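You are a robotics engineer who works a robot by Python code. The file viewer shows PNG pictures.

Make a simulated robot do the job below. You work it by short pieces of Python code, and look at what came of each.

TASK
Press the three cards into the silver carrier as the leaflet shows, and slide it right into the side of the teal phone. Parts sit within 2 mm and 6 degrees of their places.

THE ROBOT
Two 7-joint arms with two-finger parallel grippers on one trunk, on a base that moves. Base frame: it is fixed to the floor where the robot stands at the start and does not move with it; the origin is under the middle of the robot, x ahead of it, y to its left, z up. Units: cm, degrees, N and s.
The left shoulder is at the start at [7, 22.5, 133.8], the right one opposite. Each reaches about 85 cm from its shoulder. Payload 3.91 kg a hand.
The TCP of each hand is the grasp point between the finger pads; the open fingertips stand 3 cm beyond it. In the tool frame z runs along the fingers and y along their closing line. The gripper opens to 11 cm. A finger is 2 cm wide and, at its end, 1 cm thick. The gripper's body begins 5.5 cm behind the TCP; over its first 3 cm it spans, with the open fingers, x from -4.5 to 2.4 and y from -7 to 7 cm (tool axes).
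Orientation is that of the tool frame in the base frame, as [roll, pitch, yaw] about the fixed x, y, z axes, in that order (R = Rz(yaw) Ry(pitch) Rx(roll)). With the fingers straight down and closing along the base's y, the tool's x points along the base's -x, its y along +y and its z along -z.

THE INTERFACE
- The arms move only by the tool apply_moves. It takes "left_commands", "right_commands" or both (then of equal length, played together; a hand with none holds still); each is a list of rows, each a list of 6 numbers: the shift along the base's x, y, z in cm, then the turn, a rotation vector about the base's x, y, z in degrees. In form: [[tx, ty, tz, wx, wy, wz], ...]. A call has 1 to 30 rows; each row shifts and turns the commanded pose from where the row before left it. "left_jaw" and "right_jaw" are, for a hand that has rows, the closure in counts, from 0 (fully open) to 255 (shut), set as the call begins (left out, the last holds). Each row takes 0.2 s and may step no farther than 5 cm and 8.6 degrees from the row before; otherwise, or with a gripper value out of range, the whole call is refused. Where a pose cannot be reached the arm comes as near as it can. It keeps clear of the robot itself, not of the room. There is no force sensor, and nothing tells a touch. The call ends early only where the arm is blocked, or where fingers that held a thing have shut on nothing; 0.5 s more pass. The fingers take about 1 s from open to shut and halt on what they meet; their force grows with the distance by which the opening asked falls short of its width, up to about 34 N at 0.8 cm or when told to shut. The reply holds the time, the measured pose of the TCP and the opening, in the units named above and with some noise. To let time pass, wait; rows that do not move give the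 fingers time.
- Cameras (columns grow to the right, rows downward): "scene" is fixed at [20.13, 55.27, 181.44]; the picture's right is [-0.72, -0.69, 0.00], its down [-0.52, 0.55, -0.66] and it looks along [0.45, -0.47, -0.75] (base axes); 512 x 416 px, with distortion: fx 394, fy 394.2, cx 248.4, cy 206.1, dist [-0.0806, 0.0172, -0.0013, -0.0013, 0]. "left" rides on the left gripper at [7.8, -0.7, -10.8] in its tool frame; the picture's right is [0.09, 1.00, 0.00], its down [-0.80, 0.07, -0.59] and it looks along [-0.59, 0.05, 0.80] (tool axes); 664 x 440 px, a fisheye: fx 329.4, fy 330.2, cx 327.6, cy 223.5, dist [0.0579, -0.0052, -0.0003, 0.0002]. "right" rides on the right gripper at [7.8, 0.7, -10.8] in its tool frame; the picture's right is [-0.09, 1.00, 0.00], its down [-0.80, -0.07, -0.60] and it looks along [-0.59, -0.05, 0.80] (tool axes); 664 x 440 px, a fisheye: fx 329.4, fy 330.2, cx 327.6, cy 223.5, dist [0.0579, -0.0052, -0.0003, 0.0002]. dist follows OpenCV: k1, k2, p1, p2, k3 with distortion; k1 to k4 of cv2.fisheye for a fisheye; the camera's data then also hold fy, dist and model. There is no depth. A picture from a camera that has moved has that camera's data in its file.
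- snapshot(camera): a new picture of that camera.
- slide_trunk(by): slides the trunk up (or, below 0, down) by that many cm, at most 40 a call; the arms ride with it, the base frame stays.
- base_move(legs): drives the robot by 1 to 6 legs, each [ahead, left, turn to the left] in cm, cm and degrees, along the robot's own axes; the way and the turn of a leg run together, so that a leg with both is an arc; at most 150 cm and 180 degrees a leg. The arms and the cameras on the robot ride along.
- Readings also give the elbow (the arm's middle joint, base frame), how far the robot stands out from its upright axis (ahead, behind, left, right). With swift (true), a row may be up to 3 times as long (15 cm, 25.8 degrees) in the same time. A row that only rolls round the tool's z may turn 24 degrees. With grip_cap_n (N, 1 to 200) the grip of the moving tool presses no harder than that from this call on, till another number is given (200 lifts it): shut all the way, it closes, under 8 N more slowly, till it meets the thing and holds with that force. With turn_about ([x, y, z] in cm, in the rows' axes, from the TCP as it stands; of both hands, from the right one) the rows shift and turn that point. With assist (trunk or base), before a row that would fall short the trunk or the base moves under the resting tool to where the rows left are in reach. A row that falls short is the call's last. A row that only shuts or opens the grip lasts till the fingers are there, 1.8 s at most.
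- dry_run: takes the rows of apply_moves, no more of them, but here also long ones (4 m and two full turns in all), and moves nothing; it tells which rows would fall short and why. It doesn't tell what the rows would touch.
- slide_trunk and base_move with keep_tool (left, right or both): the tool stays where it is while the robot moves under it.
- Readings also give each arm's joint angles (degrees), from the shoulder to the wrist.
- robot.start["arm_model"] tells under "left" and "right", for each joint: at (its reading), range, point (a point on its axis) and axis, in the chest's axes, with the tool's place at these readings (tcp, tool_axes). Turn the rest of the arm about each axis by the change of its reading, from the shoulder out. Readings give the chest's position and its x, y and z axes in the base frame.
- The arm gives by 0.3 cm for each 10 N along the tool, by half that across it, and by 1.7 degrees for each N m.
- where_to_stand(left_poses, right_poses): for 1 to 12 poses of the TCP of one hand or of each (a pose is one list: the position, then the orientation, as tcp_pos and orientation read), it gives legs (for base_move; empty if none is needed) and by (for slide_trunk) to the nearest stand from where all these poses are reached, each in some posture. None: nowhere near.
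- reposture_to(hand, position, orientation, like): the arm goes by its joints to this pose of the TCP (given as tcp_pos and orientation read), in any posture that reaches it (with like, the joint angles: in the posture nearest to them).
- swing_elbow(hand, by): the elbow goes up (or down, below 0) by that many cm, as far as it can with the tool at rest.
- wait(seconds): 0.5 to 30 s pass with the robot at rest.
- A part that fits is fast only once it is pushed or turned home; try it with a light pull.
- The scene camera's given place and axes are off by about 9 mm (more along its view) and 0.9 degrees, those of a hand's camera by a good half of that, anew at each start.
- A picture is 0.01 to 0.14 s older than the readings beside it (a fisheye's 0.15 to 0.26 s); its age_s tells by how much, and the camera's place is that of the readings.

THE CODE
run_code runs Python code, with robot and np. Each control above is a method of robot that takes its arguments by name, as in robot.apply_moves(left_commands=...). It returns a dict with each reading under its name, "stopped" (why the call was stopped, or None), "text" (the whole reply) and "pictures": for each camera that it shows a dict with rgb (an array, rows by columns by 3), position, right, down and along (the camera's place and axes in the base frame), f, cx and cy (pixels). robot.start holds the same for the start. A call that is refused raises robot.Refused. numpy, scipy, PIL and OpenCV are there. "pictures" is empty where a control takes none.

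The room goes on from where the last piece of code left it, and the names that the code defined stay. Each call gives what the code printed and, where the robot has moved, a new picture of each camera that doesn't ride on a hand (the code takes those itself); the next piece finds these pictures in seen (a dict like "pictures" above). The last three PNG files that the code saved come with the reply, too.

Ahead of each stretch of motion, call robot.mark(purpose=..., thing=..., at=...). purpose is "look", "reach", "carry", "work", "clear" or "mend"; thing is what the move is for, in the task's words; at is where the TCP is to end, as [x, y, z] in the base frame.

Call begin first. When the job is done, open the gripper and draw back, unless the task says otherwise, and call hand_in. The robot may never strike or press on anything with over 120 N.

Request:
begin()

```text
The code runs in /workdir/runs/start0.
time: 0.0
left_tcp_pos: [30.44, -4.84, 115.15]
left_orientation: [179.9, -0.1, 180.0]
left_opening: 11.02
left_joint angles: [151.5, -3.6, -121.3, 121.9, -28.0, 36.0, -141.4]
left_elbow: [22.04, 18.96, 159.38]
right_tcp_pos: [29.51, -41.85, 116.85]
right_orientation: [179.9, -0.1, -180.0]
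right_opening: 11.02
right_joint angles: [32.0, 118.4, -25.9, 131.0, -80.5, 23.8, 119.0]
right_elbow: [1.39, -49.48, 146.01]
trunk travel left (down, up): [-83.3, 10.7]
robot x, y, heading: [0.09, -0.14, -0.1]
stands out: [35.6, 26.5, 28.4, 57.4]
chest position: [0.31, -0.33, 133.74]
chest axes: [[1.0, 0.0, -0.0024], [0.0, 1.0, 0.0022], [0.0024, -0.0022, 1.0]]
at 0 s; pictures: scene
```

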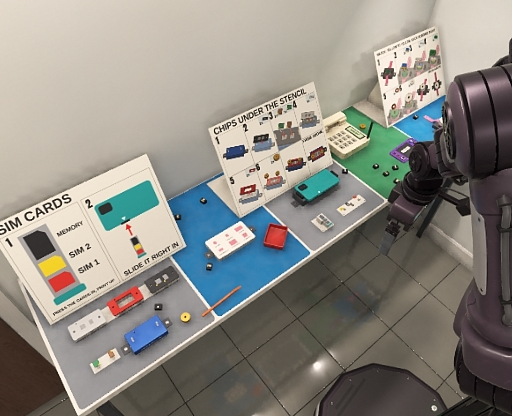

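```python
from PIL import Image
import cv2, json
print(robot.start.keys())
print(robot.start['text'])
print(robot.start['arm_model'])
def save(p,name,s=1,crop=None):
    im=Image.fromarray(p['rgb'] if isinstance(p,dict) else p)
    if crop: im=im.crop(crop)
    if s!=1: im=im.resize((int(im.width*s),int(im.height*s)),Image.LANCZOS)
    im.save(name)
P={}
for c in ['scene','left','right']:
    r=robot.snapshot(camera=c); P[c]=r['pictures'][c]
    print({k:v for k,v in P[c].items() if k!='rgb'})
save(P['scene'],'s.png',3);save(P['left'],'l.png',2);save(P['right'],'r.png',2)
```

```text
dict_keys(['stopped', 'text', 'time', 'left_tcp_pos', 'left_orientation', 'left_opening', 'left_joint angles', 'left_elbow', 'right_tcp_pos', 'right_orientation', 'right_opening', 'right_joint angles', 'right_elbow', 'trunk travel left (down, up)', 'robot x, y, heading', 'stands out', 'chest position', 'chest axes', 'pictures', 'arm_model'])
time: 0.0
left_tcp_pos: [30.44, -4.84, 115.15]
left_orientation: [179.9, -0.1, 180.0]
left_opening: 11.02
left_joint angles: [151.5, -3.6, -121.3, 121.9, -28.0, 36.0, -141.4]
left_elbow: [22.04, 18.96, 159.38]
right_tcp_pos: [29.51, -41.85, 116.85]
right_orientation: [179.9, -0.1, -180.0]
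right_opening: 11.02
right_joint angles: [32.0, 118.4, -25.9, 131.0, -80.5, 23.8, 119.0]
right_elbow: [1.39, -49.48, 146.01]
trunk travel left (down, up): [-83.3, 10.7]
robot x, y, heading: [0.09, -0.14, -0.1]
stands out: [35.6, 26.5, 28.4, 57.4]
chest position: [0.31, -0.33, 133.74]
chest axes: [[1.0, 0.0, -0.0024], [0.0, 1.0, 0.0022], [0.0024, -0.0022, 1.0]]
{'left': {'at': [151.51, -3.58, -121.27, 121.93, -27.98, 35.97, -141.41], 'range': [[-66.0, 170.0], [-23.0, 147.0], [-147.0, 147.0], [2.0, 144.0], [-84.0, 84.0], [-115.0, 115.0], [-172.0, 172.0]], 'point': [[6.69, 15.79, 0.0], [6.69, 22.79, -0.01], [10.95, 22.25, 7.89], [21.77, 19.27, 25.76], [26.32, -1.47, 6.65], [29.79, -4.24, 0.6], [29.81, -4.26, -4.9]], 'axis': [[0.0, -1.0, 0.0022], [-0.8801, 0.001, 0.4749], [-0.474, 0.0605, -0.8785], [0.7676, 0.5173, -0.3785], [-0.6305, 0.5028, -0.5913], [0.6237, 0.7817, -0.0003], [-0.0036, 0.0032, 1.0]], 'slides': [False, False, False, False, False, False, False], 'tcp': [29.86, -4.3, -18.4], 'tool_axes': [[-1.0, -0.0002, -0.0036], [-0.0002, 1.0, -0.0032], [0.0036, -0.0032, -1.0]]}, 'right': {'at': [32.05, 118.43, -25.86, 131.01, -80.54, 23.76, 118.98], 'range': [[-66.0, 170.0], [-23.0, 147.0], [-147.0, 147.0], [2.0, 144.0], [-84.0, 84.0], [-115.0, 115.0], [-172.0, 172.0]], 'point': [[6.69, -15.21, 0.07], [6.69, -22.21, 0.08], [4.4, -30.12, 3.73], [1.01, -48.98, 12.54], [27.41, -38.61, 9.12], [28.9, -41.27, 2.27], [28.92, -41.29, -3.23]], 'axis': [[0.0, -1.0, 0.0022], [-0.8463, -0.0012, -0.5326], [-0.2536, -0.8786, 0.4048], [-0.0523, 0.4303, 0.9012], [0.4425, -0.799, 0.4072], [0.8745, 0.4851, 0.0014], [0.0035, -0.0034, -1.0]], 'slides': [False, False, False, False, False, False, False], 'tcp': [28.97, -41.34, -16.73], 'tool_axes': [[-1.0, -0.0007, -0.0035], [-0.0007, 1.0, -0.0034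], [0.0035, -0.0034, -1.0]]}}
{'position': array([ 20.13,  55.27, 181.44]), 'right': array([-0.7224, -0.6914,  0.    ]), 'down': array([-0.5217,  0.5451, -0.6563]), 'along': array([ 0.4538, -0.4741, -0.7545]), 'f': 394.0, 'cx': 248.4, 'cy': 206.1, 'fy': 394.2, 'dist': array([-0.0806,  0.0172, -0.0013, -0.0013,  0.    ]), 'model': 'radial', 'age_s': 0.118}
{'position': array([ 22.66,  -5.56, 126.03]), 'right': array([-0.0881,  0.9961,  0.0014]), 'down': array([0.8013, 0.0699, 0.5941]), 'along': array([ 0.5917,  0.0535, -0.8044]), 'f': 329.4, 'cx': 327.6, 'cy': 223.5, 'fy': 330.2, 'dist': array([ 0.0579, -0.0052, -0.0003,  0.0002]), 'model': 'fisheye', 'age_s': 0.187}
{'position': array([ 21.7 , -41.21, 127.54]), 'right': array([0.0873, 0.9962, 0.0013]), 'down': array([ 0.8014, -0.071 ,  0.5938]), 'along': array([ 0.5917, -0.0507, -0.8046]), 'f': 329.4, 'cx': 327.6, 'cy': 223.5, 'fy': 330.2, 'dist': array([ 0.0579, -0.0052, -0.0003,  0.0002]), 'model': 'fisheye', 'age_s': 0.171}
at 0 s; pictures: s.png, l.png, r.png
```

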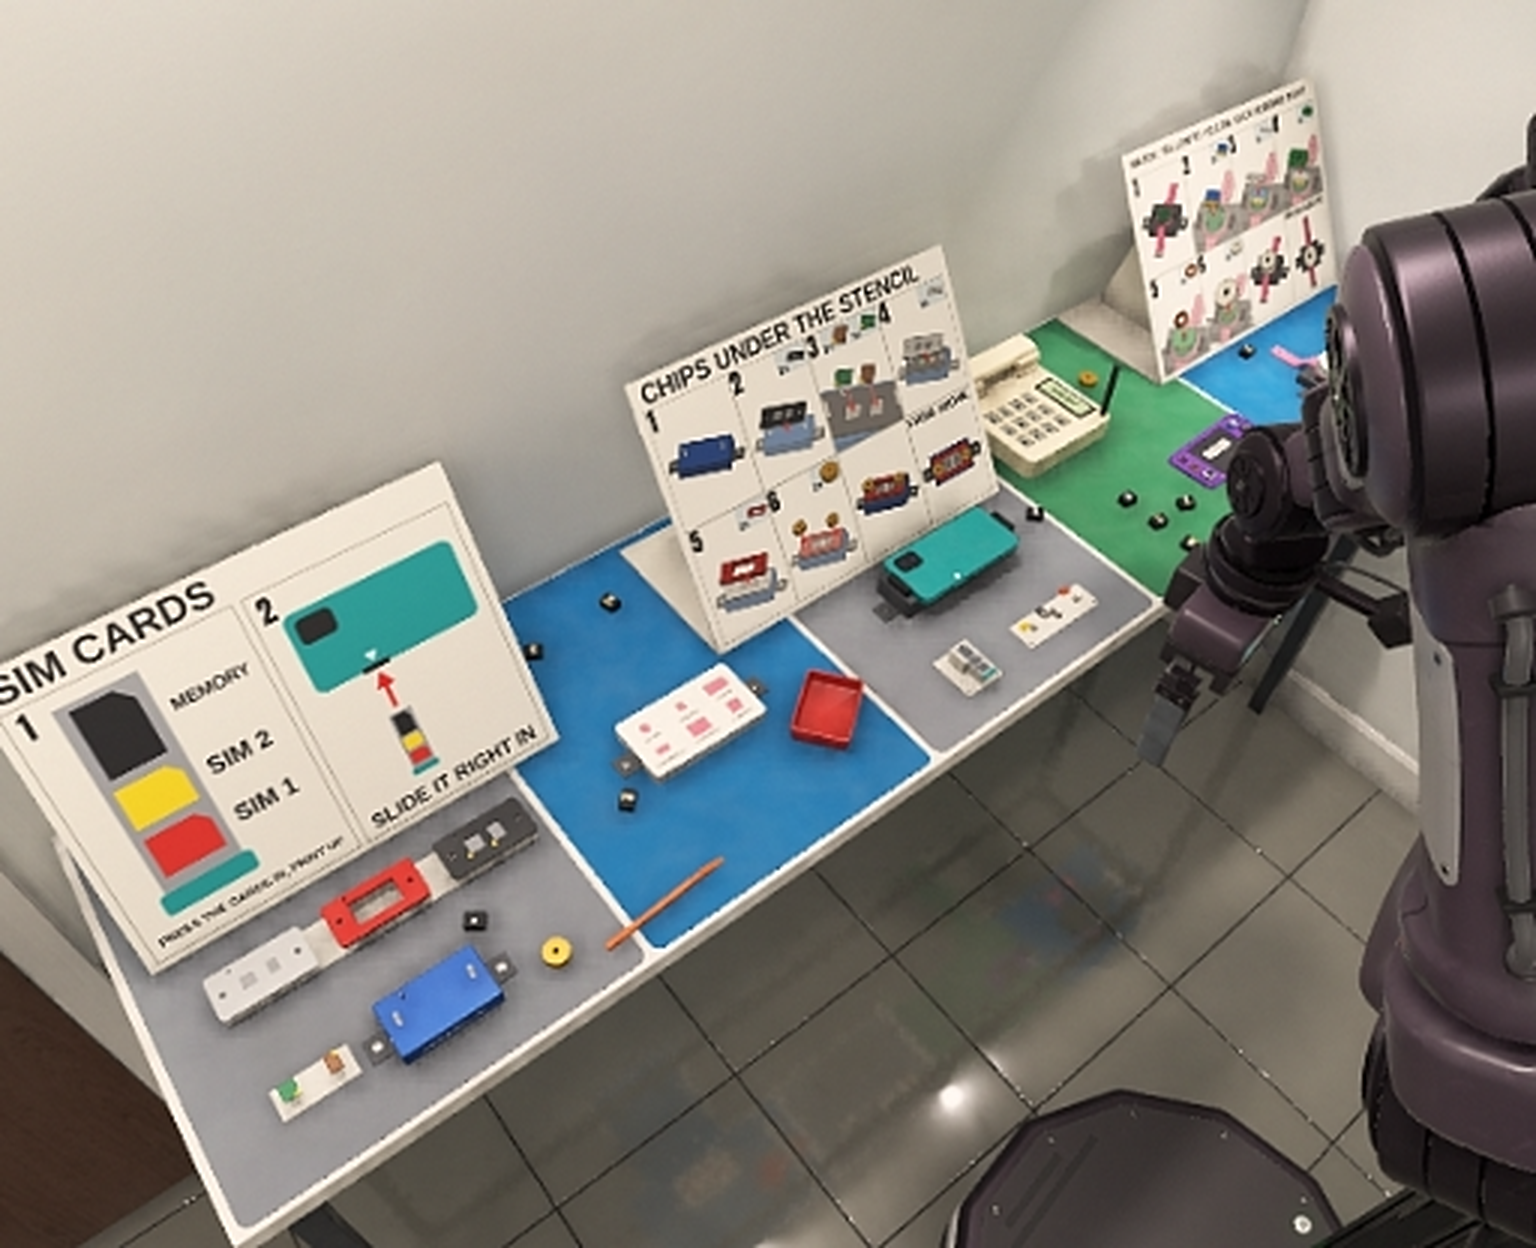

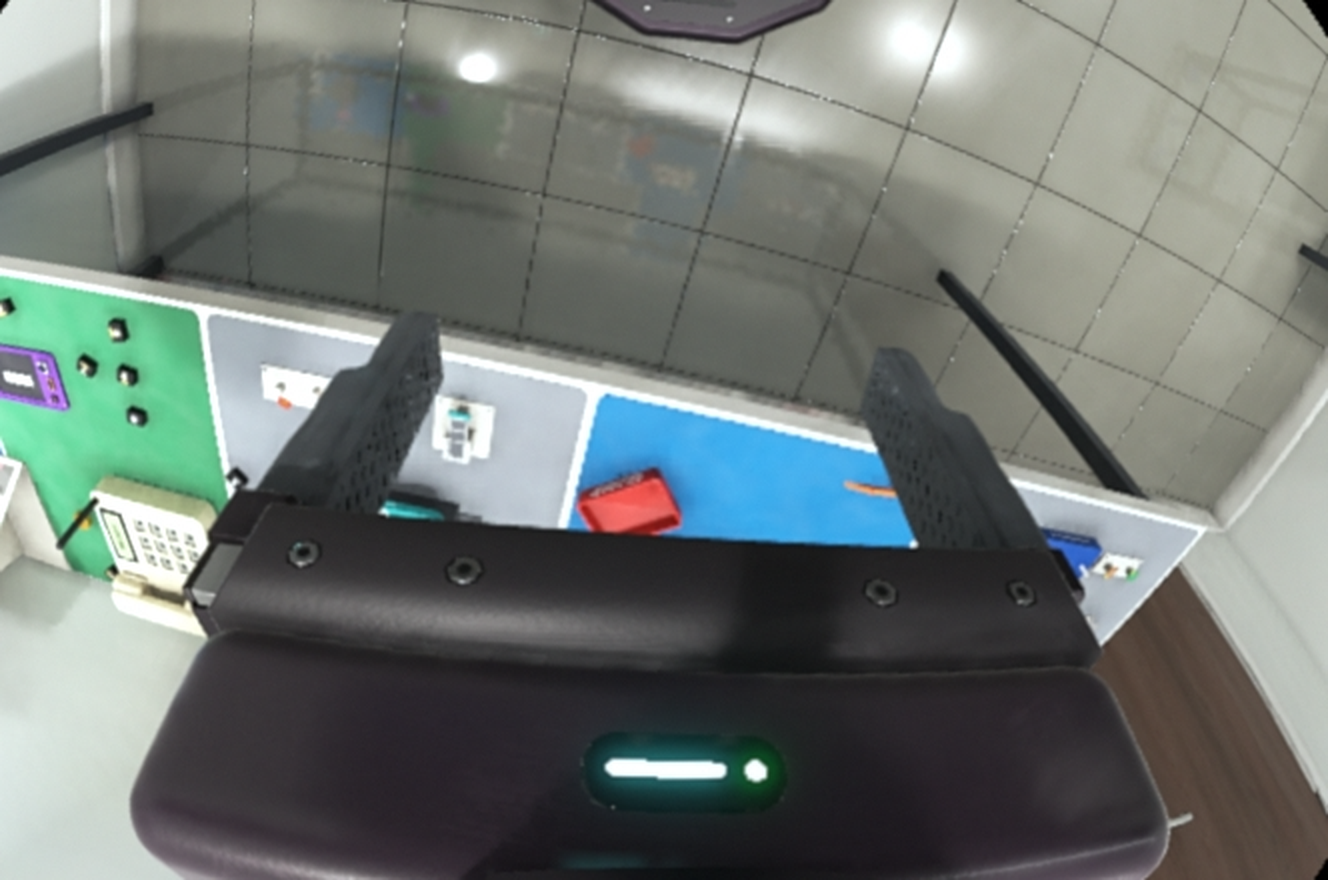

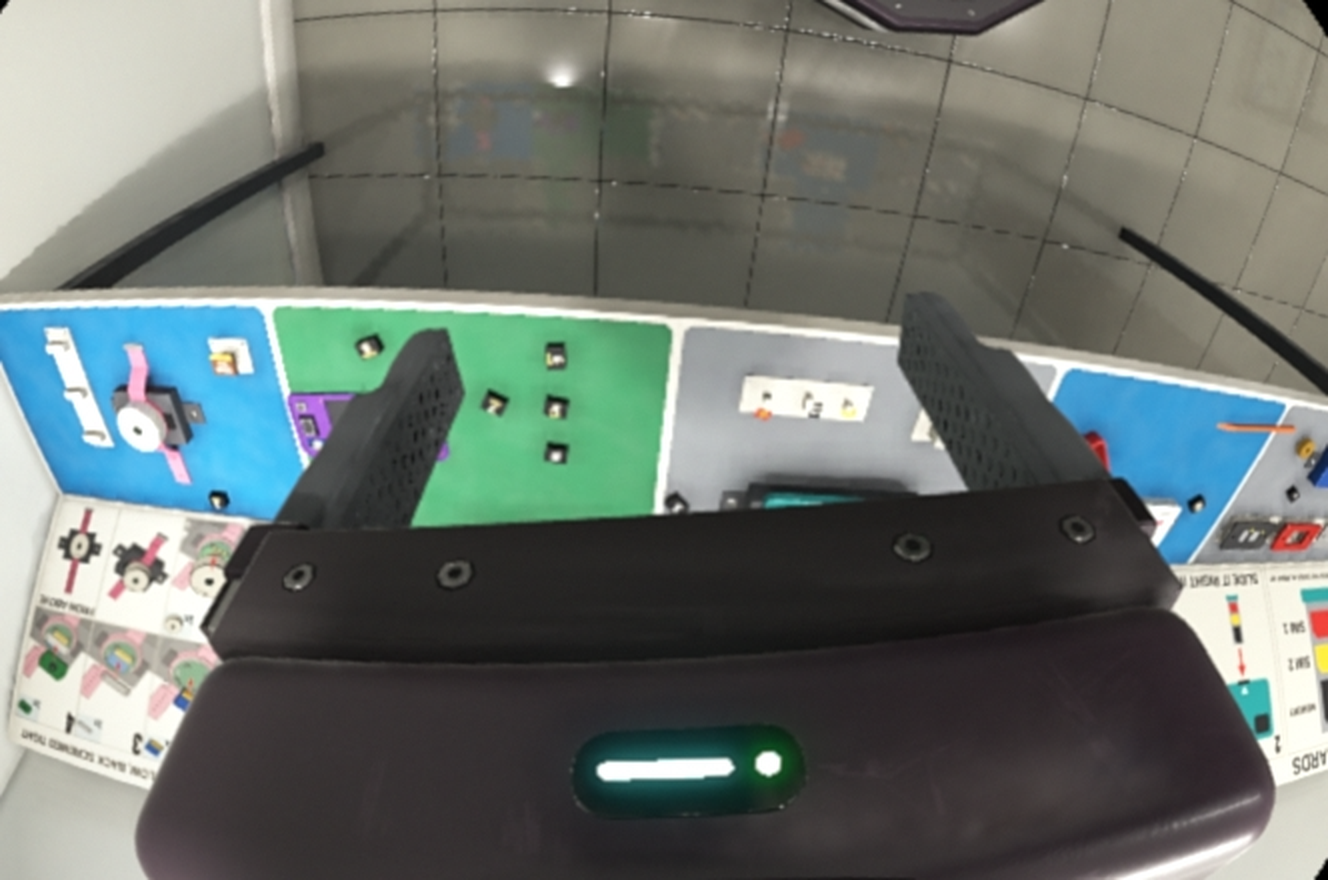

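```python
from scipy.spatial.transform import Rotation as Rot
def snap(c,n=1):
    acc=None
    ps=[]
    for i in range(n):
        r=robot.snapshot(camera=c); p=r['pictures'][c]; ps.append(p)
    q=dict(ps[-1])
    q['f32']=np.mean([p['rgb'].astype(np.float32) for p in ps],0)
    q['rgb']=np.clip(q['f32']+.5,0,255).astype(np.uint8)
    for k in ['position','right','down','along']:
        q[k]=np.mean([p[k] for p in ps],0)
    q['read']={k:v for k,v in r.items() if k not in('pictures','text')}
    return q
def camR(p):
    R=np.array([p['right'],p['down'],p['along']],float).T
    u,s,vt=np.linalg.svd(R); return u@vt
def Kof(p): return np.array([[p['f'],0,p['cx']],[0,p['fy'],p['cy']],[0,0,1.]])
def ray(p,uv):
    uv=np.array(uv,float).reshape(-1,1,2)
    if p['model']=='fisheye': n=cv2.fisheye.undistortPoints(uv,Kof(p),np.array(p['dist'],float))
    else: n=cv2.undistortPoints(uv,Kof(p),np.array(p['dist'],float))
    n=n.reshape(-1,2); d=np.c_[n,np.ones(len(n))]@camR(p).T
    return d/np.linalg.norm(d,axis=1,keepdims=True)
def proj(p,X):
    X=np.array(X,float).reshape(-1,3); c=(X-p['position'])@camR(p)
    if p['model']=='fisheye': uv,_=cv2.fisheye.projectPoints(c.reshape(-1,1,3),np.zeros(3),np.zeros(3),Kof(p),np.array(p['dist'],float))
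    else: uv,_=cv2.projectPoints(c.reshape(-1,1,3),np.zeros(3),np.zeros(3),Kof(p),np.array(p['dist'],float))
    return uv.reshape(-1,2)
def onz(p,uv,z):
    d=ray(p,uv); t=(z-p['position'][2])/d[:,2]; return p['position']+d*t[:,None]
def tri(obs):
    A=np.zeros((3,3));b=np.zeros(3)
    for p,uv in obs:
        d=ray(p,uv)[0]; M=np.eye(3)-np.outer(d,d); A+=M;b+=M@p['position']
    X=np.linalg.solve(A,b)
    return X,[np.round(proj(p,X)[0]-uv,1) for p,uv in obs]
def zoom(p,name,box,s=8,grid=10):
    from PIL import ImageDraw
    x0,y0,x1,y1=box
    im=Image.fromarray(p['rgb']).crop(box).resize(((x1-x0)*s,(y1-y0)*s),Image.BICUBIC)
    d=ImageDraw.Draw(im)
    if grid:
        for x in range((x0//grid+1)*grid,x1,grid):
            X=(x-x0+.5)*s; d.line([X,0,X,8],fill=(255,0,255)); d.text((X-8,9),str(x),fill=(255,0,255))
        for y in range((y0//grid+1)*grid,y1,grid):
            Y=(y-y0+.5)*s; d.line([0,Y,8,Y],fill=(255,0,255)); d.text((10,Y-5),str(y),fill=(255,0,255))
    im.save(name); return im
S0=snap('scene',12);L0=snap('left',8);R0=snap('right',8)
print(S0['read'])
zoom(S0,'a.png',(0,150,190,330),7)
zoom(S0,'b.png',(280,155,390,245),12)
zoom(R0,'c.png',(350,170,490,265),10)
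```

```text
{'stopped': None, 'taken': ''}
at 0 s; pictures: a.png, b.png, c.png
```

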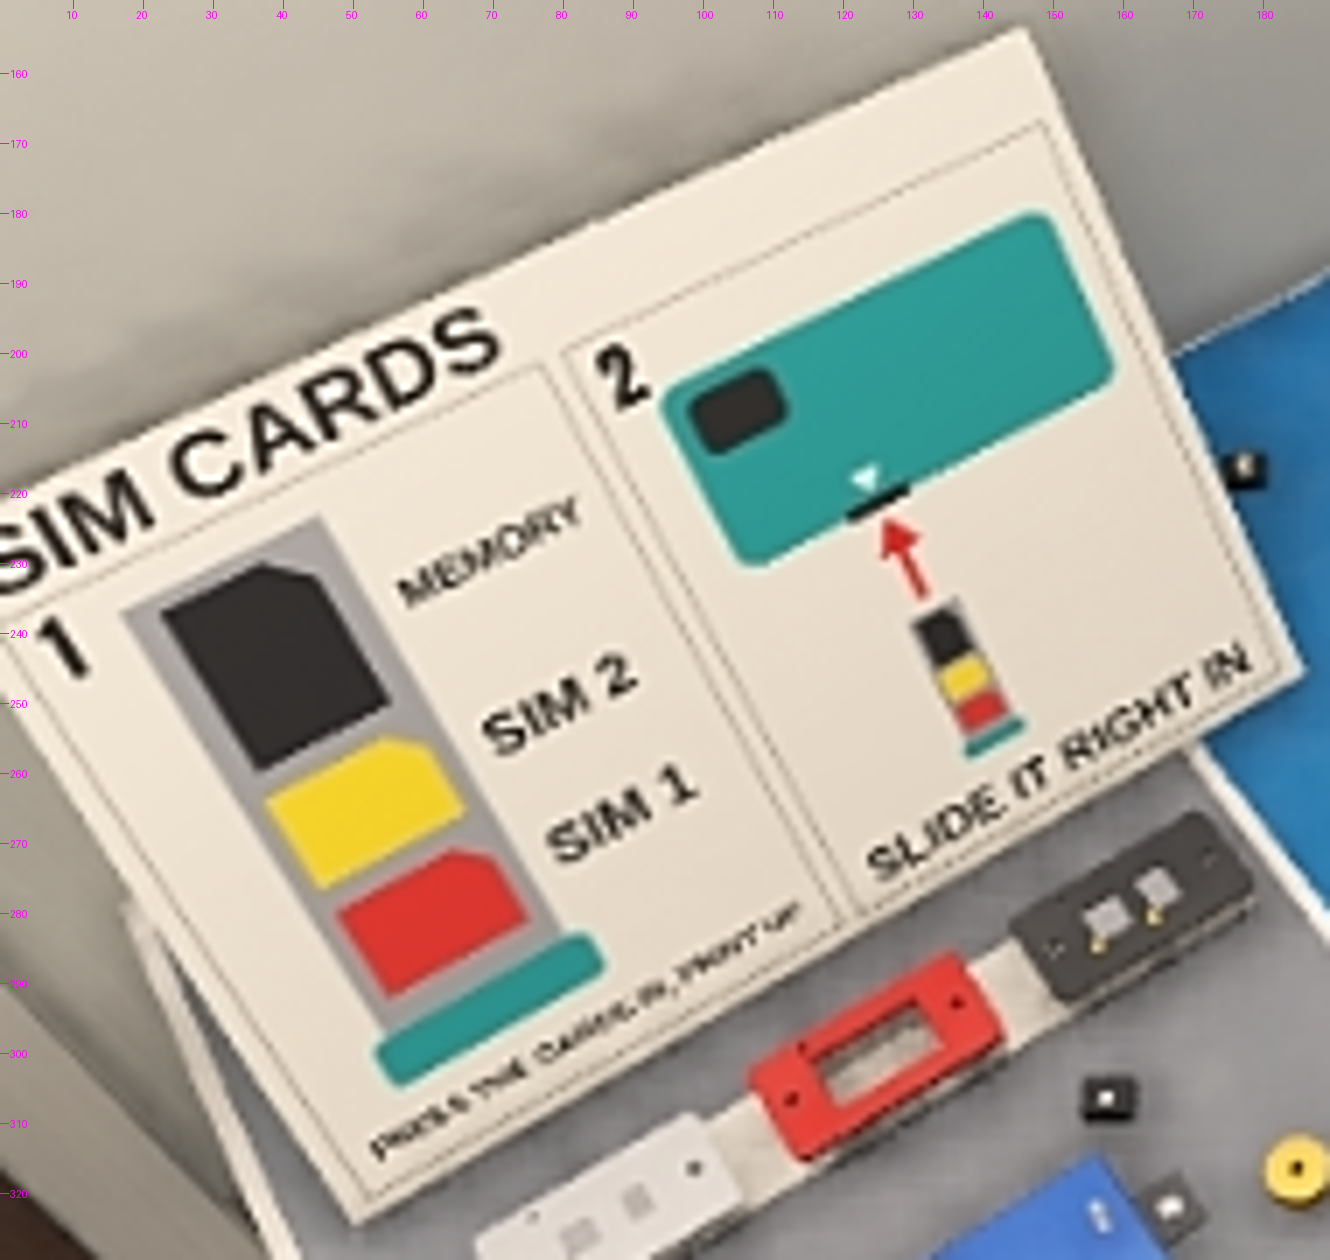

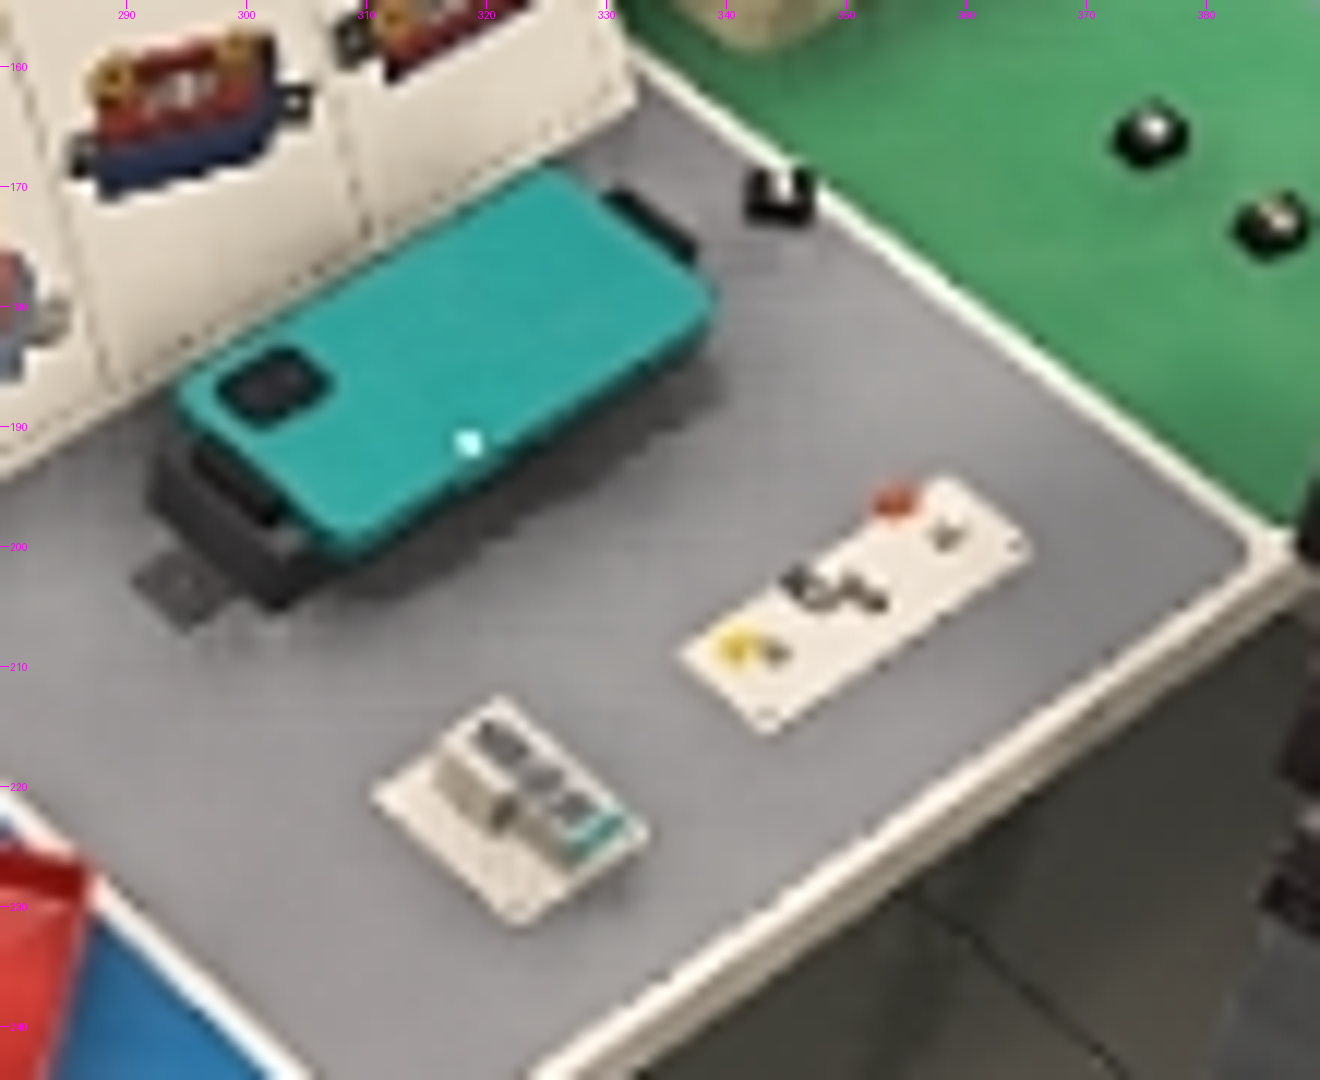

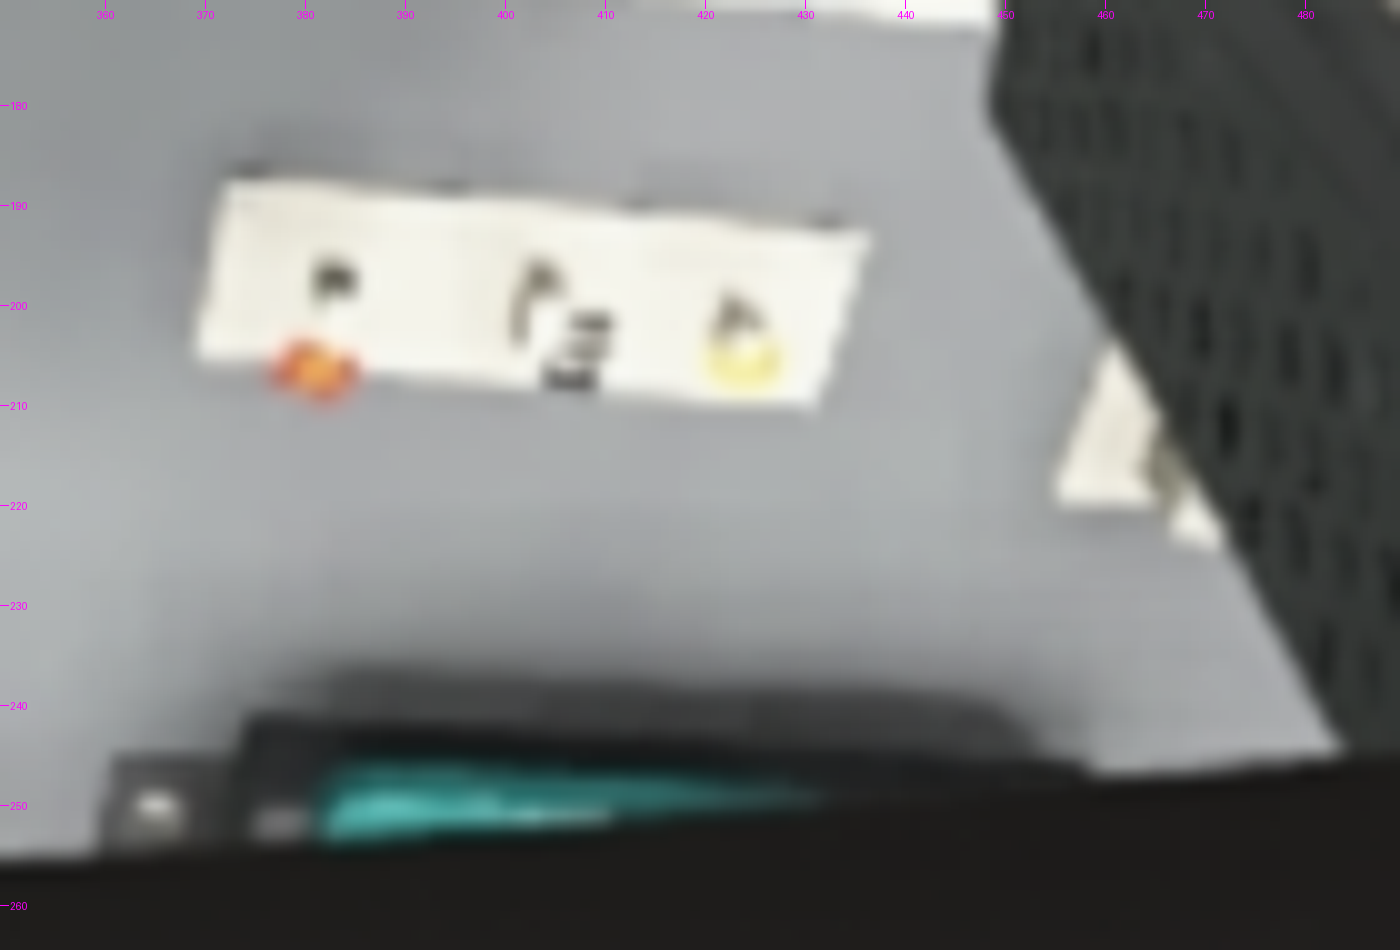

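```python
zoom(L0,'c.png',(115,165,275,270),9)
for n,o in {'strip far right':[(S0,(358.2,193.7)),(R0,(368.7,205.6))],
 'strip near right':[(S0,(366,200)),(R0,(372,187.3))],
 'strip near left':[(S0,(343.5,216)),(R0,(436.8,192.5))],
 'strip far left':[(S0,(335.5,209)),(R0,(431,210.5))],
 'red':[(S0,(354,196.2)),(R0,(381,206.5))],
 'yellow':[(S0,(341,208.3)),(R0,(423.7,205.5))],
 'cstand far right':[(S0,(321.3,212)),(R0,(455,220))],
 }.items(): print(n,tri(o))
```

```text
strip far right (array([ 54.90401501, -37.21927863,  81.0060341 ]), [array([2.3, 4.7]), array([-1.8, 10.3])])
strip near right (array([ 51.22542132, -36.57953572,  81.14866248]), [array([2.6, 4.7]), array([-1.6, 10.9])])
strip near left (array([ 52.8489951 , -25.31766743,  81.27550441]), [array([2.6, 4.5]), array([-1.6,  9.8])])
strip far left (array([ 56.62280951, -25.98862031,  81.14277679]), [array([2.3, 4.6]), array([-1.7,  9.4])])
red (array([ 55.23059488, -35.08684016,  81.12231722]), [array([2.4, 4.8]), array([-1.8, 10.5])])
yellow (array([ 55.40560689, -27.46030102,  81.22897568]), [array([2.4, 4.6]), array([-1.7,  9.6])])
cstand far right (array([ 59.00920178, -21.24587157,  81.51254678]), [array([2.4, 5. ]), array([-1.8,  9.8])])
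at 0 s; pictures: c.png
```

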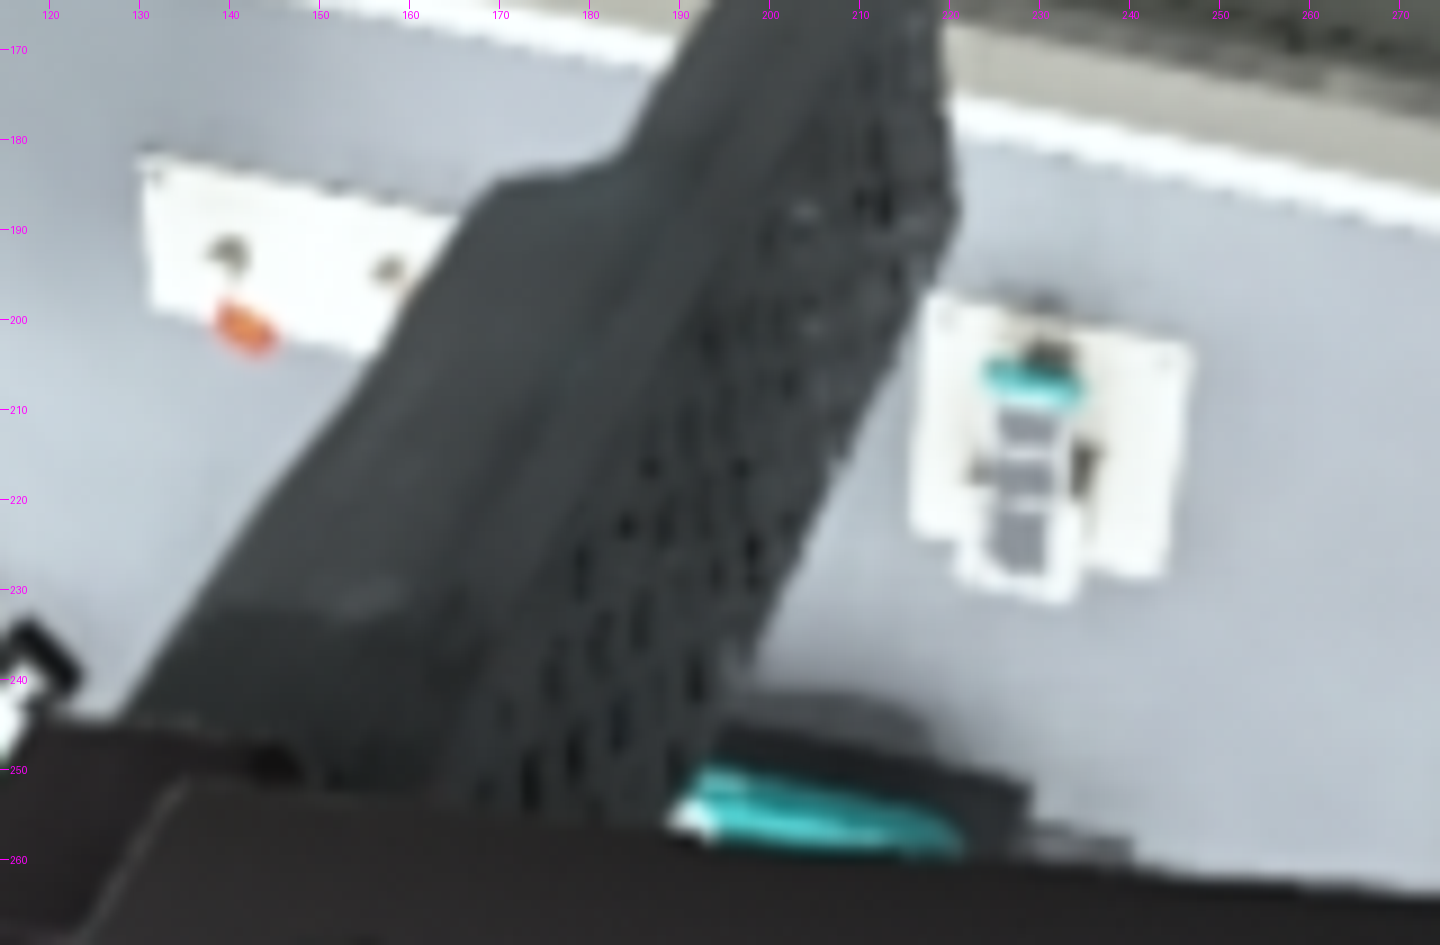

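```python
for n,o in {'strip far right':[(L0,(131,198.7)),(R0,(368.7,205.6)),(S0,(358.2,193.7))],
 'strip near right':[(L0,(129.7,181.7)),(R0,(372,187.3)),(S0,(366,200))],
 'red':[(L0,(141.7,201)),(R0,(381,206.5)),(S0,(354,196.2))],
 'cstand far right':[(L0,(215.3,224)),(R0,(455,220)),(S0,(321.3,212))],
 }.items():
    print(n,tri(o[:2]));print('   ',tri(o[::2]));print('   ',tri(o))
print('cap',tri([(L0,(229,207)),(S0,(329.3,223.8))]))
print('mark',tri([(L0,(191,255.5)),(S0,(318.5,191.3))]))
```

```text
strip far right (array([ 52.28164369, -36.96345855,  82.18356282]), [array([ 0.1, -1.4]), array([0.1, 1.4])])
    (array([ 58.49913385, -43.4463762 ,  74.60509411]), [array([-3. ,  2.9]), array([-0.3,  2.3])])
    (array([ 54.39422711, -37.52309931,  80.99777741]), [array([3.1, 4.9]), array([-3.6,  8. ]), array([4., 5.])])
strip near right (array([ 48.88475336, -36.36330841,  82.12019226]), [array([ 0.1, -1.6]), array([0.1, 1.6])])
    (array([ 54.57358773, -42.75153866,  74.57601056]), [array([-3.3,  3.4]), array([-0.2,  2.6])])
    (array([ 50.7456697 , -36.83600612,  81.13792101]), [array([2.7, 4.9]), array([-3.2,  8.5]), array([4.2, 5. ])])
red (array([ 52.64741806, -34.89969062,  82.15593887]), [array([ 0.1, -1.4]), array([0.1, 1.4])])
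    (array([ 58.61730669, -40.65966343,  75.19281908]), [array([-3.3,  3.4]), array([-0.3,  2.6])])
    (array([ 54.74432196, -35.39513856,  81.04775078]), [array([2.9, 5. ]), array([-3.6,  8.1]), array([4. , 5.2])])
cstand far right (array([ 56.22369931, -21.61513923,  82.52299954]), [array([ 0.1, -0.9]), array([0.1, 0.9])])
    (array([ 61.57078683, -24.3827991 ,  77.48396394]), [array([-3.6,  4.8]), array([0.2, 3.4])])
    (array([ 58.58572055, -21.67165913,  81.24909094]), [array([3.2, 5.5]), array([-4.1,  7.2]), array([4.1, 5.5])])
cap (array([ 55.61822159, -20.37295872,  79.97656062]), [array([-3.3,  5. ]), array([0.5, 3.2])])
mark (array([ 67.17834745, -29.28078523,  80.43203873]), [array([-2.9,  3.1]), array([-0.3,  2.4])])
at 0 s; pictures: none, as the robot has not moved
```

```python
for i in range(5):
    p=robot.snapshot(camera='right')['pictures']['right']; print(p['position'],p['right'],p['along'],p['rgb'].astype(float).mean(), np.abs(p['rgb']-R0['f32']).mean())
def zoomg(p,name,box,s=8,grid=10,lo=0,hi=255,gam=1):
    q=dict(p); q['rgb']=(np.clip((p['f32']-lo)/(hi-lo),0,1)**gam*255).astype(np.uint8); return zoom(q,name,box,s,grid)
R0=snap('right',16)
zoomg(R0,'a.png',(130,150,250,275),9,hi=160)
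zoomg(R0,'b.png',(435,135,555,260),9,hi=160)
print(robot.dry_run(right_commands=[[23,10,-22,0,0,0],[0,0,-9,0,0,0],[3,13,0,0,0,0],[6,-8,0,0,0,0]])['text'])
print(robot.where_to_stand(right_poses=[[53,-35,86,180,0,180],[56,-18,86,180,0,180],[63,-26,86,180,0,180]]))
```

```text
[ 21.7  -41.21 127.54] [0.0873 0.9962 0.0013] [ 0.5917 -0.0507 -0.8046] 96.20287399598394 7.2749233
[ 21.7  -41.21 127.54] [0.0873 0.9962 0.0013] [ 0.5917 -0.0507 -0.8046] 99.6786361354509 3.8035622
[ 21.7  -41.21 127.54] [0.0873 0.9962 0.0013] [ 0.5917 -0.0507 -0.8046] 107.61373334246075 4.1393795
[ 21.7  -41.21 127.54] [0.0873 0.9962 0.0013] [ 0.5917 -0.0507 -0.8046] 100.67951008579773 2.8138173
[ 21.7  -41.21 127.54] [0.0873 0.9962 0.0013] [ 0.5917 -0.0507 -0.8046] 109.43795523001096 5.960854
right hand would fall short: row 1, 2, 3, 4 (row 1: joint 1, 2 at its end (1 is at the shoulder); short by 1.3 cm and 0.0 degrees; another posture of the arm reaches the last pose; with assist the robot looks for a place from which the rows are in reach)
{'stopped': None, 'text': 'legs: [[7.5, 0.0, 0.0]]\nby: -10.0', 'legs': [[7.5, 0.0, 0.0]], 'by': -10.0, 'pictures': {}}
at 0 s; pictures: scene, a.png, b.png
```

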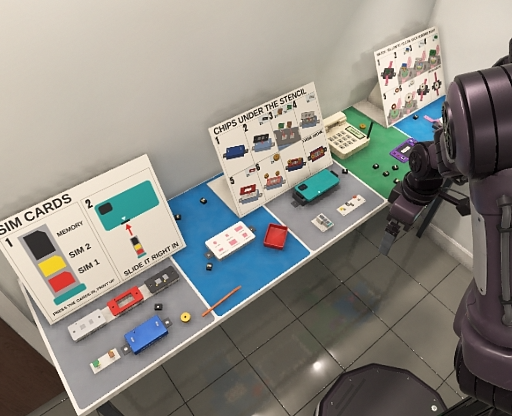

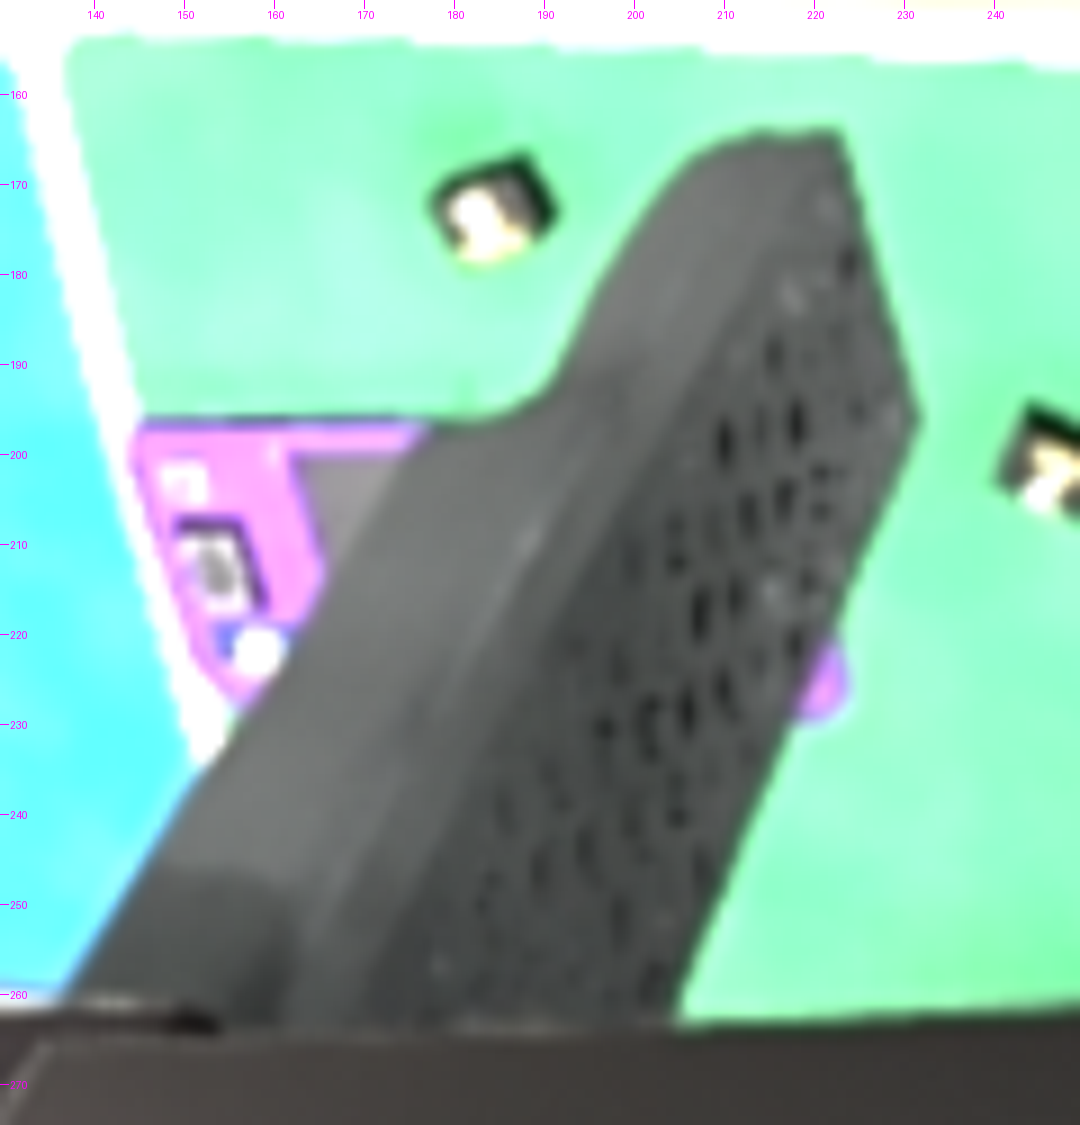

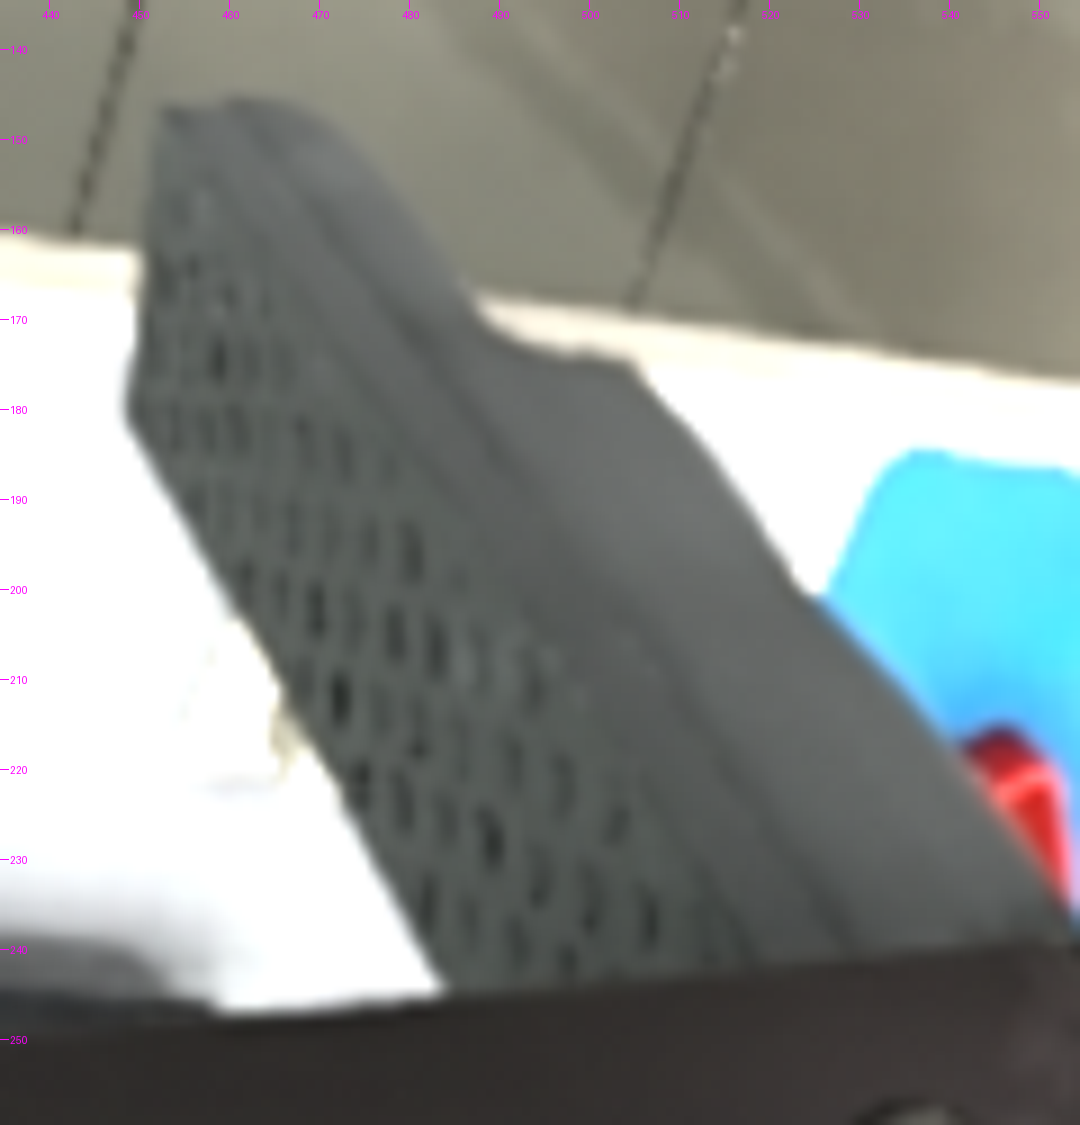

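```python
t0=np.array(robot.start['right_tcp_pos'])
W=np.array([[50,-33,97],[53,-35,86],[53,-35,90],[54,-18,90],[54,-18,86],[58,-18,86],[58,-26,88],[64,-26,87],[55,-26,100]],float)
for ahead in [0,5,10]:
  for dz in [-10,-15,-20,-25]:
    Wr=W-[ahead,0,dz]
    rows=np.c_[np.diff(np.vstack([t0,Wr]),axis=0),np.zeros((len(W),3))]
    print(ahead,dz,robot.dry_run(right_commands=rows.tolist())['text'][:200])
```

```text
0 -10 right hand would fall short: row 4, 5, 6, 7, 8, 9 (row 4: joint 1, 2 at its end (1 is at the shoulder); short by 9.5 cm and 0.0 degrees; another posture of the arm reaches the last pose; with assist t
0 -15 right hand would fall short: row 4, 5, 6, 7, 8, 9 (row 4: joint 1, 2 at its end (1 is at the shoulder); short by 4.9 cm and 0.0 degrees; another posture of the arm reaches the last pose; with assist t
0 -20 right hand would fall short: row 4, 5, 6, 7, 8, 9 (row 4: joint 1, 2 at its end (1 is at the shoulder); short by 2.2 cm and 0.0 degrees; another posture of the arm reaches the last pose; with assist t
0 -25 right hand would fall short: row 4, 5, 6, 7, 8, 9 (row 4: joint 1, 2, 5 at its end (1 is at the shoulder); short by 1.2 cm and 0.0 degrees; another posture of the arm reaches the last pose; with assis
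5 -10 right hand would fall short: row 4, 5, 6, 7, 8, 9 (row 4: joint 1, 2 at its end (1 is at the shoulder); short by 3.3 cm and 0.0 degrees; another posture of the arm reaches the last pose; with assist t
5 -15 right hand would fall short: row 5, 6, 7, 8, 9 (row 5: joint 1, 2 at its end (1 is at the shoulder); short by 3.5 cm and 0.0 degrees; another posture of the arm reaches the last pose; with assist the 
5 -20 right hand would fall short: row 6, 8 (row 6: joint 1, 2 at its end (1 is at the shoulder); short by 3.2 cm and 0.0 degrees; another posture of the arm reaches the last pose; with assist the robot loo
5 -25 right hand would fall short: row 6, 8 (row 6: joint 1, 2 at its end (1 is at the shoulder); short by 1.1 cm and 0.0 degrees; another posture of the arm reaches the last pose; with assist the robot loo
10 -10 right hand would fall short: row 5, 6, 7, 8 (row 5: joint 1, 2 at its end (1 is at the shoulder); short by 3.6 cm and 0.0 degrees; another posture of the arm reaches the last pose; with assist the rob
10 -15 right hand would fall short: row 6 (row 6: joint 1, 2 at its end (1 is at the shoulder); short by 2.1 cm and 0.0 degrees; another posture of the arm reaches the last pose; with assist the robot looks 
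10 -20 every row is in reach
10 -25 every row is in reach
at 0 s; pictures: scene
```

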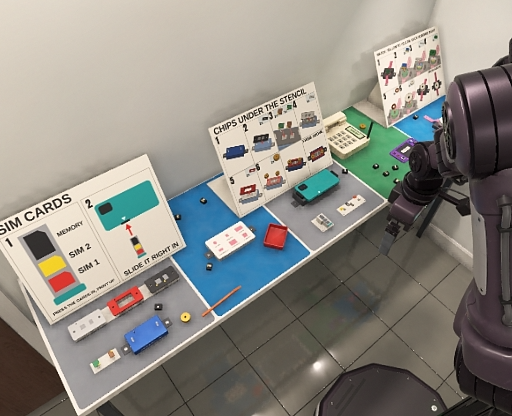

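```python
from scipy.optimize import least_squares
def fk(q,h='right',full=False):
    m=robot.start['arm_model'][h]
    R=np.eye(3);t=np.zeros(3);pts=[]
    for i in range(7):
        a=np.array(m['axis'][i]);a/=np.linalg.norm(a);p=np.array(m['point'][i])
        pts.append(R@p+t)
        Ri=Rot.from_rotvec(a*np.radians(q[i]-m['at'][i])).as_matrix()
        t=t+R@(p-Ri@p);R=R@Ri
    o=(R@np.array(m['tcp'])+t,R@np.array(m['tool_axes']).T)
    return (o+(np.array(pts),)) if full else o
def Rrpy(o): return Rot.from_euler('xyz',o,degrees=True).as_matrix()
def ik(p,R,q0,h='right',w=0.3):
    rg=np.array(robot.start['arm_model'][h]['range']);mid=rg.mean(1);hr=(rg[:,1]-rg[:,0])/2
    def f(q):
        a,b=fk(q,h); return np.r_[a-p,30*Rot.from_matrix(b@R.T).as_rotvec(),w*((q-mid)/hr)**3]
    s=least_squares(f,np.clip(q0,rg[:,0]+.1,rg[:,1]-.1),bounds=(rg[:,0],rg[:,1]),max_nfev=80)
    return s.x,np.linalg.norm(s.fun[:6]),np.min(hr-abs(s.x-mid))
chest=np.array(robot.start['chest position'])
rng=np.random.default_rng(0)
rg=np.array(robot.start['arm_model']['right']['range'])
q0=np.array(robot.start['right_joint angles'])
for ahead,left,dz in [(0,0,-10),(10,0,-15),(12,8,-18),(10,15,-15)]:
    print('stand',ahead,left,dz)
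    for tgt in [[53,-35,87],[56,-18,87],[63,-26,87]]:
        p=np.array(tgt)-chest-[ahead,left,dz]
        q,e,m=ik(p,Rrpy([180,0,180]),q0); print(' from now',tgt,q.round(),round(e,2),round(m),fk(q,full=True)[2][3].round())
        best=sorted([ik(p,Rrpy([180,0,180]),rng.uniform(rg[:,0],rg[:,1])) for i in range(5)],key=lambda s:(s[1]>.1,-s[2]))[0]
        print('      best',best[0].round(),round(best[1],2),round(best[2]),fk(best[0],full=True)[2][3].round())
```

```text
stand 0 0 -10
 from now [53, -35, 87] [-66. 146.  22.  84. -38.  25. 139.] 0.02 0 [ 30. -39.   9.]
      best [  91.   50. -112.   77.  -69.    5.  118.] 0.0 15 [ 27. -44.  -0.]
 from now [56, -18, 87] [-66. 147.  39.  96. -44.  15. 151.] 6.8 0 [ 31. -37.   9.]
      best [  25.    1.  -12.   82.   21. -108.   -9.] 0.0 7 [ 21. -22. -26.]
 from now [63, -26, 87] [-66. 147.  32.  83. -40.  22. 142.] 8.02 0 [ 31. -38.   9.]
      best [  88.   20. -116.   42.  -70.   18.  116.] 0.0 14 [ 35. -31.  -2.]
stand 10 0 -15
 from now [53, -35, 87] [-48. 127.  22. 110. -52.  12. 136.] 0.0 18 [ 22. -46.  11.]
      best [ 102.   68. -116.  106.  -75.    1.  127.] 0.0 9 [ 19. -49.   2.]
 from now [56, -18, 87] [-66. 147.  47. 106. -57.  12. 159.] 0.01 0 [ 31. -37.   9.]
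      best [ 102.   40. -117.  104.  -69.    5.  153.] 0.0 15 [ 31. -40.   5.]
 from now [63, -26, 87] [-66. 146.  40.  90. -54.  20. 143.] 0.01 0 [ 31. -38.   9.]
      best [ 101.   42. -118.   86.  -70.   10.  134.] 0.0 14 [ 30. -41.   4.]
stand 12 8 -18
 from now [53, -35, 87] [ 105.   80. -112.  103.  -83.    1.  112.] 0.01 1 [ 14. -51.   1.]
      best [-31. 120.   6. 107. -56.  16. 122.] 0.0 27 [ 16. -48.  12.]
 from now [56, -18, 87] [-53. 135.  36. 113. -56.  14. 150.] 0.01 12 [ 25. -42.  12.]
      best [-53. 135.  36. 113. -56.  14. 150.] 0.01 12 [ 25. -42.  12.]
 from now [63, -26, 87] [-56. 137.  31.  93. -55.  23. 134.] 0.01 10 [ 26. -42.  11.]
      best [ 109.   53. -122.   89.  -73.   11.  125.] 0.0 11 [ 25. -45.   5.]
stand 10 15 -15
 from now [53, -35, 87] [  97.   78. -108.   86.  -78.    2.   98.] 0.01 6 [ 15. -51.   0.]
      best [-41. 120.   6.  92. -51.  21. 113.] 0.0 25 [ 18. -48.  10.]
 from now [56, -18, 87] [-54. 132.  28. 104. -52.  15. 138.] 0.01 12 [ 24. -44.  11.]
      best [ 103.   61. -118.  101.  -73.    3.  129.] 0.0 11 [ 23. -48.   3.]
 from now [63, -26, 87] [-61. 137.  26.  81. -50.  27. 125.] 0.01 5 [ 27. -42.   9.]
      best [-61. 137.  26.  81. -50.  27. 125.] 0.01 5 [ 27. -42.   9.]
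at 0 s; pictures: none, as the robot has not moved
```

```python
robot.mark(purpose='reach',thing='the three cards',at=[41.5,-33.8,98.9])
r=robot.base_move(legs=[[12,8,0]]);print(r['text'])
R1=snap('right',8);L1=snap('left',8)
r=robot.slide_trunk(by=-18);print(r['text'])
R2=snap('right',12);L2=snap('left',8)
save(R1,'a.png',2);save(R2,'b.png',2);save(L2,'c.png',2)
```

```text
time: 2.0
left_tcp_pos: [42.74, 3.3, 115.27]
left_orientation: [180.0, -0.2, -179.8]
left_opening: 11.02
left_joint angles: [151.5, -3.6, -121.2, 121.9, -28.0, 36.1, -141.3]
left_elbow: [34.26, 26.84, 159.5]
right_tcp_pos: [41.99, -33.79, 116.73]
right_orientation: [180.0, -0.2, -179.8]
right_opening: 11.02
right_joint angles: [32.1, 118.5, -25.9, 131.0, -80.6, 23.9, 119.0]
right_elbow: [13.72, -41.23, 146.18]
trunk travel left (down, up): [-83.3, 10.7]
robot x, y, heading: [12.08, 8.33, 0.3]
stands out: [35.7, 26.5, 28.5, 57.3]
chest position: [12.67, 7.75, 133.7]
chest axes: [[1.0, 0.0035, -0.0032], [-0.0035, 1.0, 0.0015], [0.0032, -0.0014, 1.0]]
time: 4.7
left_tcp_pos: [42.62, 3.25, 97.23]
left_orientation: [179.9, -0.1, -179.8]
left_opening: 11.02
left_joint angles: [151.5, -3.6, -121.3, 121.8, -28.0, 36.1, -141.5]
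left_elbow: [34.29, 26.83, 141.38]
right_tcp_pos: [41.73, -33.69, 98.8]
right_orientation: [180.0, -0.1, -179.8]
right_opening: 11.02
right_joint angles: [32.1, 118.2, -25.8, 131.0, -80.7, 23.8, 119.0]
right_elbow: [13.7, -41.64, 128.21]
trunk travel left (down, up): [-65.3, 28.7]
robot x, y, heading: [12.07, 8.32, 0.3]
stands out: [35.6, 26.5, 28.4, 57.4]
chest position: [12.51, 7.67, 115.85]
chest axes: [[1.0, 0.0032, -0.0023], [-0.0032, 1.0, 0.0021], [0.0023, -0.0021, 1.0]]
at 5 s; pictures: scene, a.png, b.png, c.png
```

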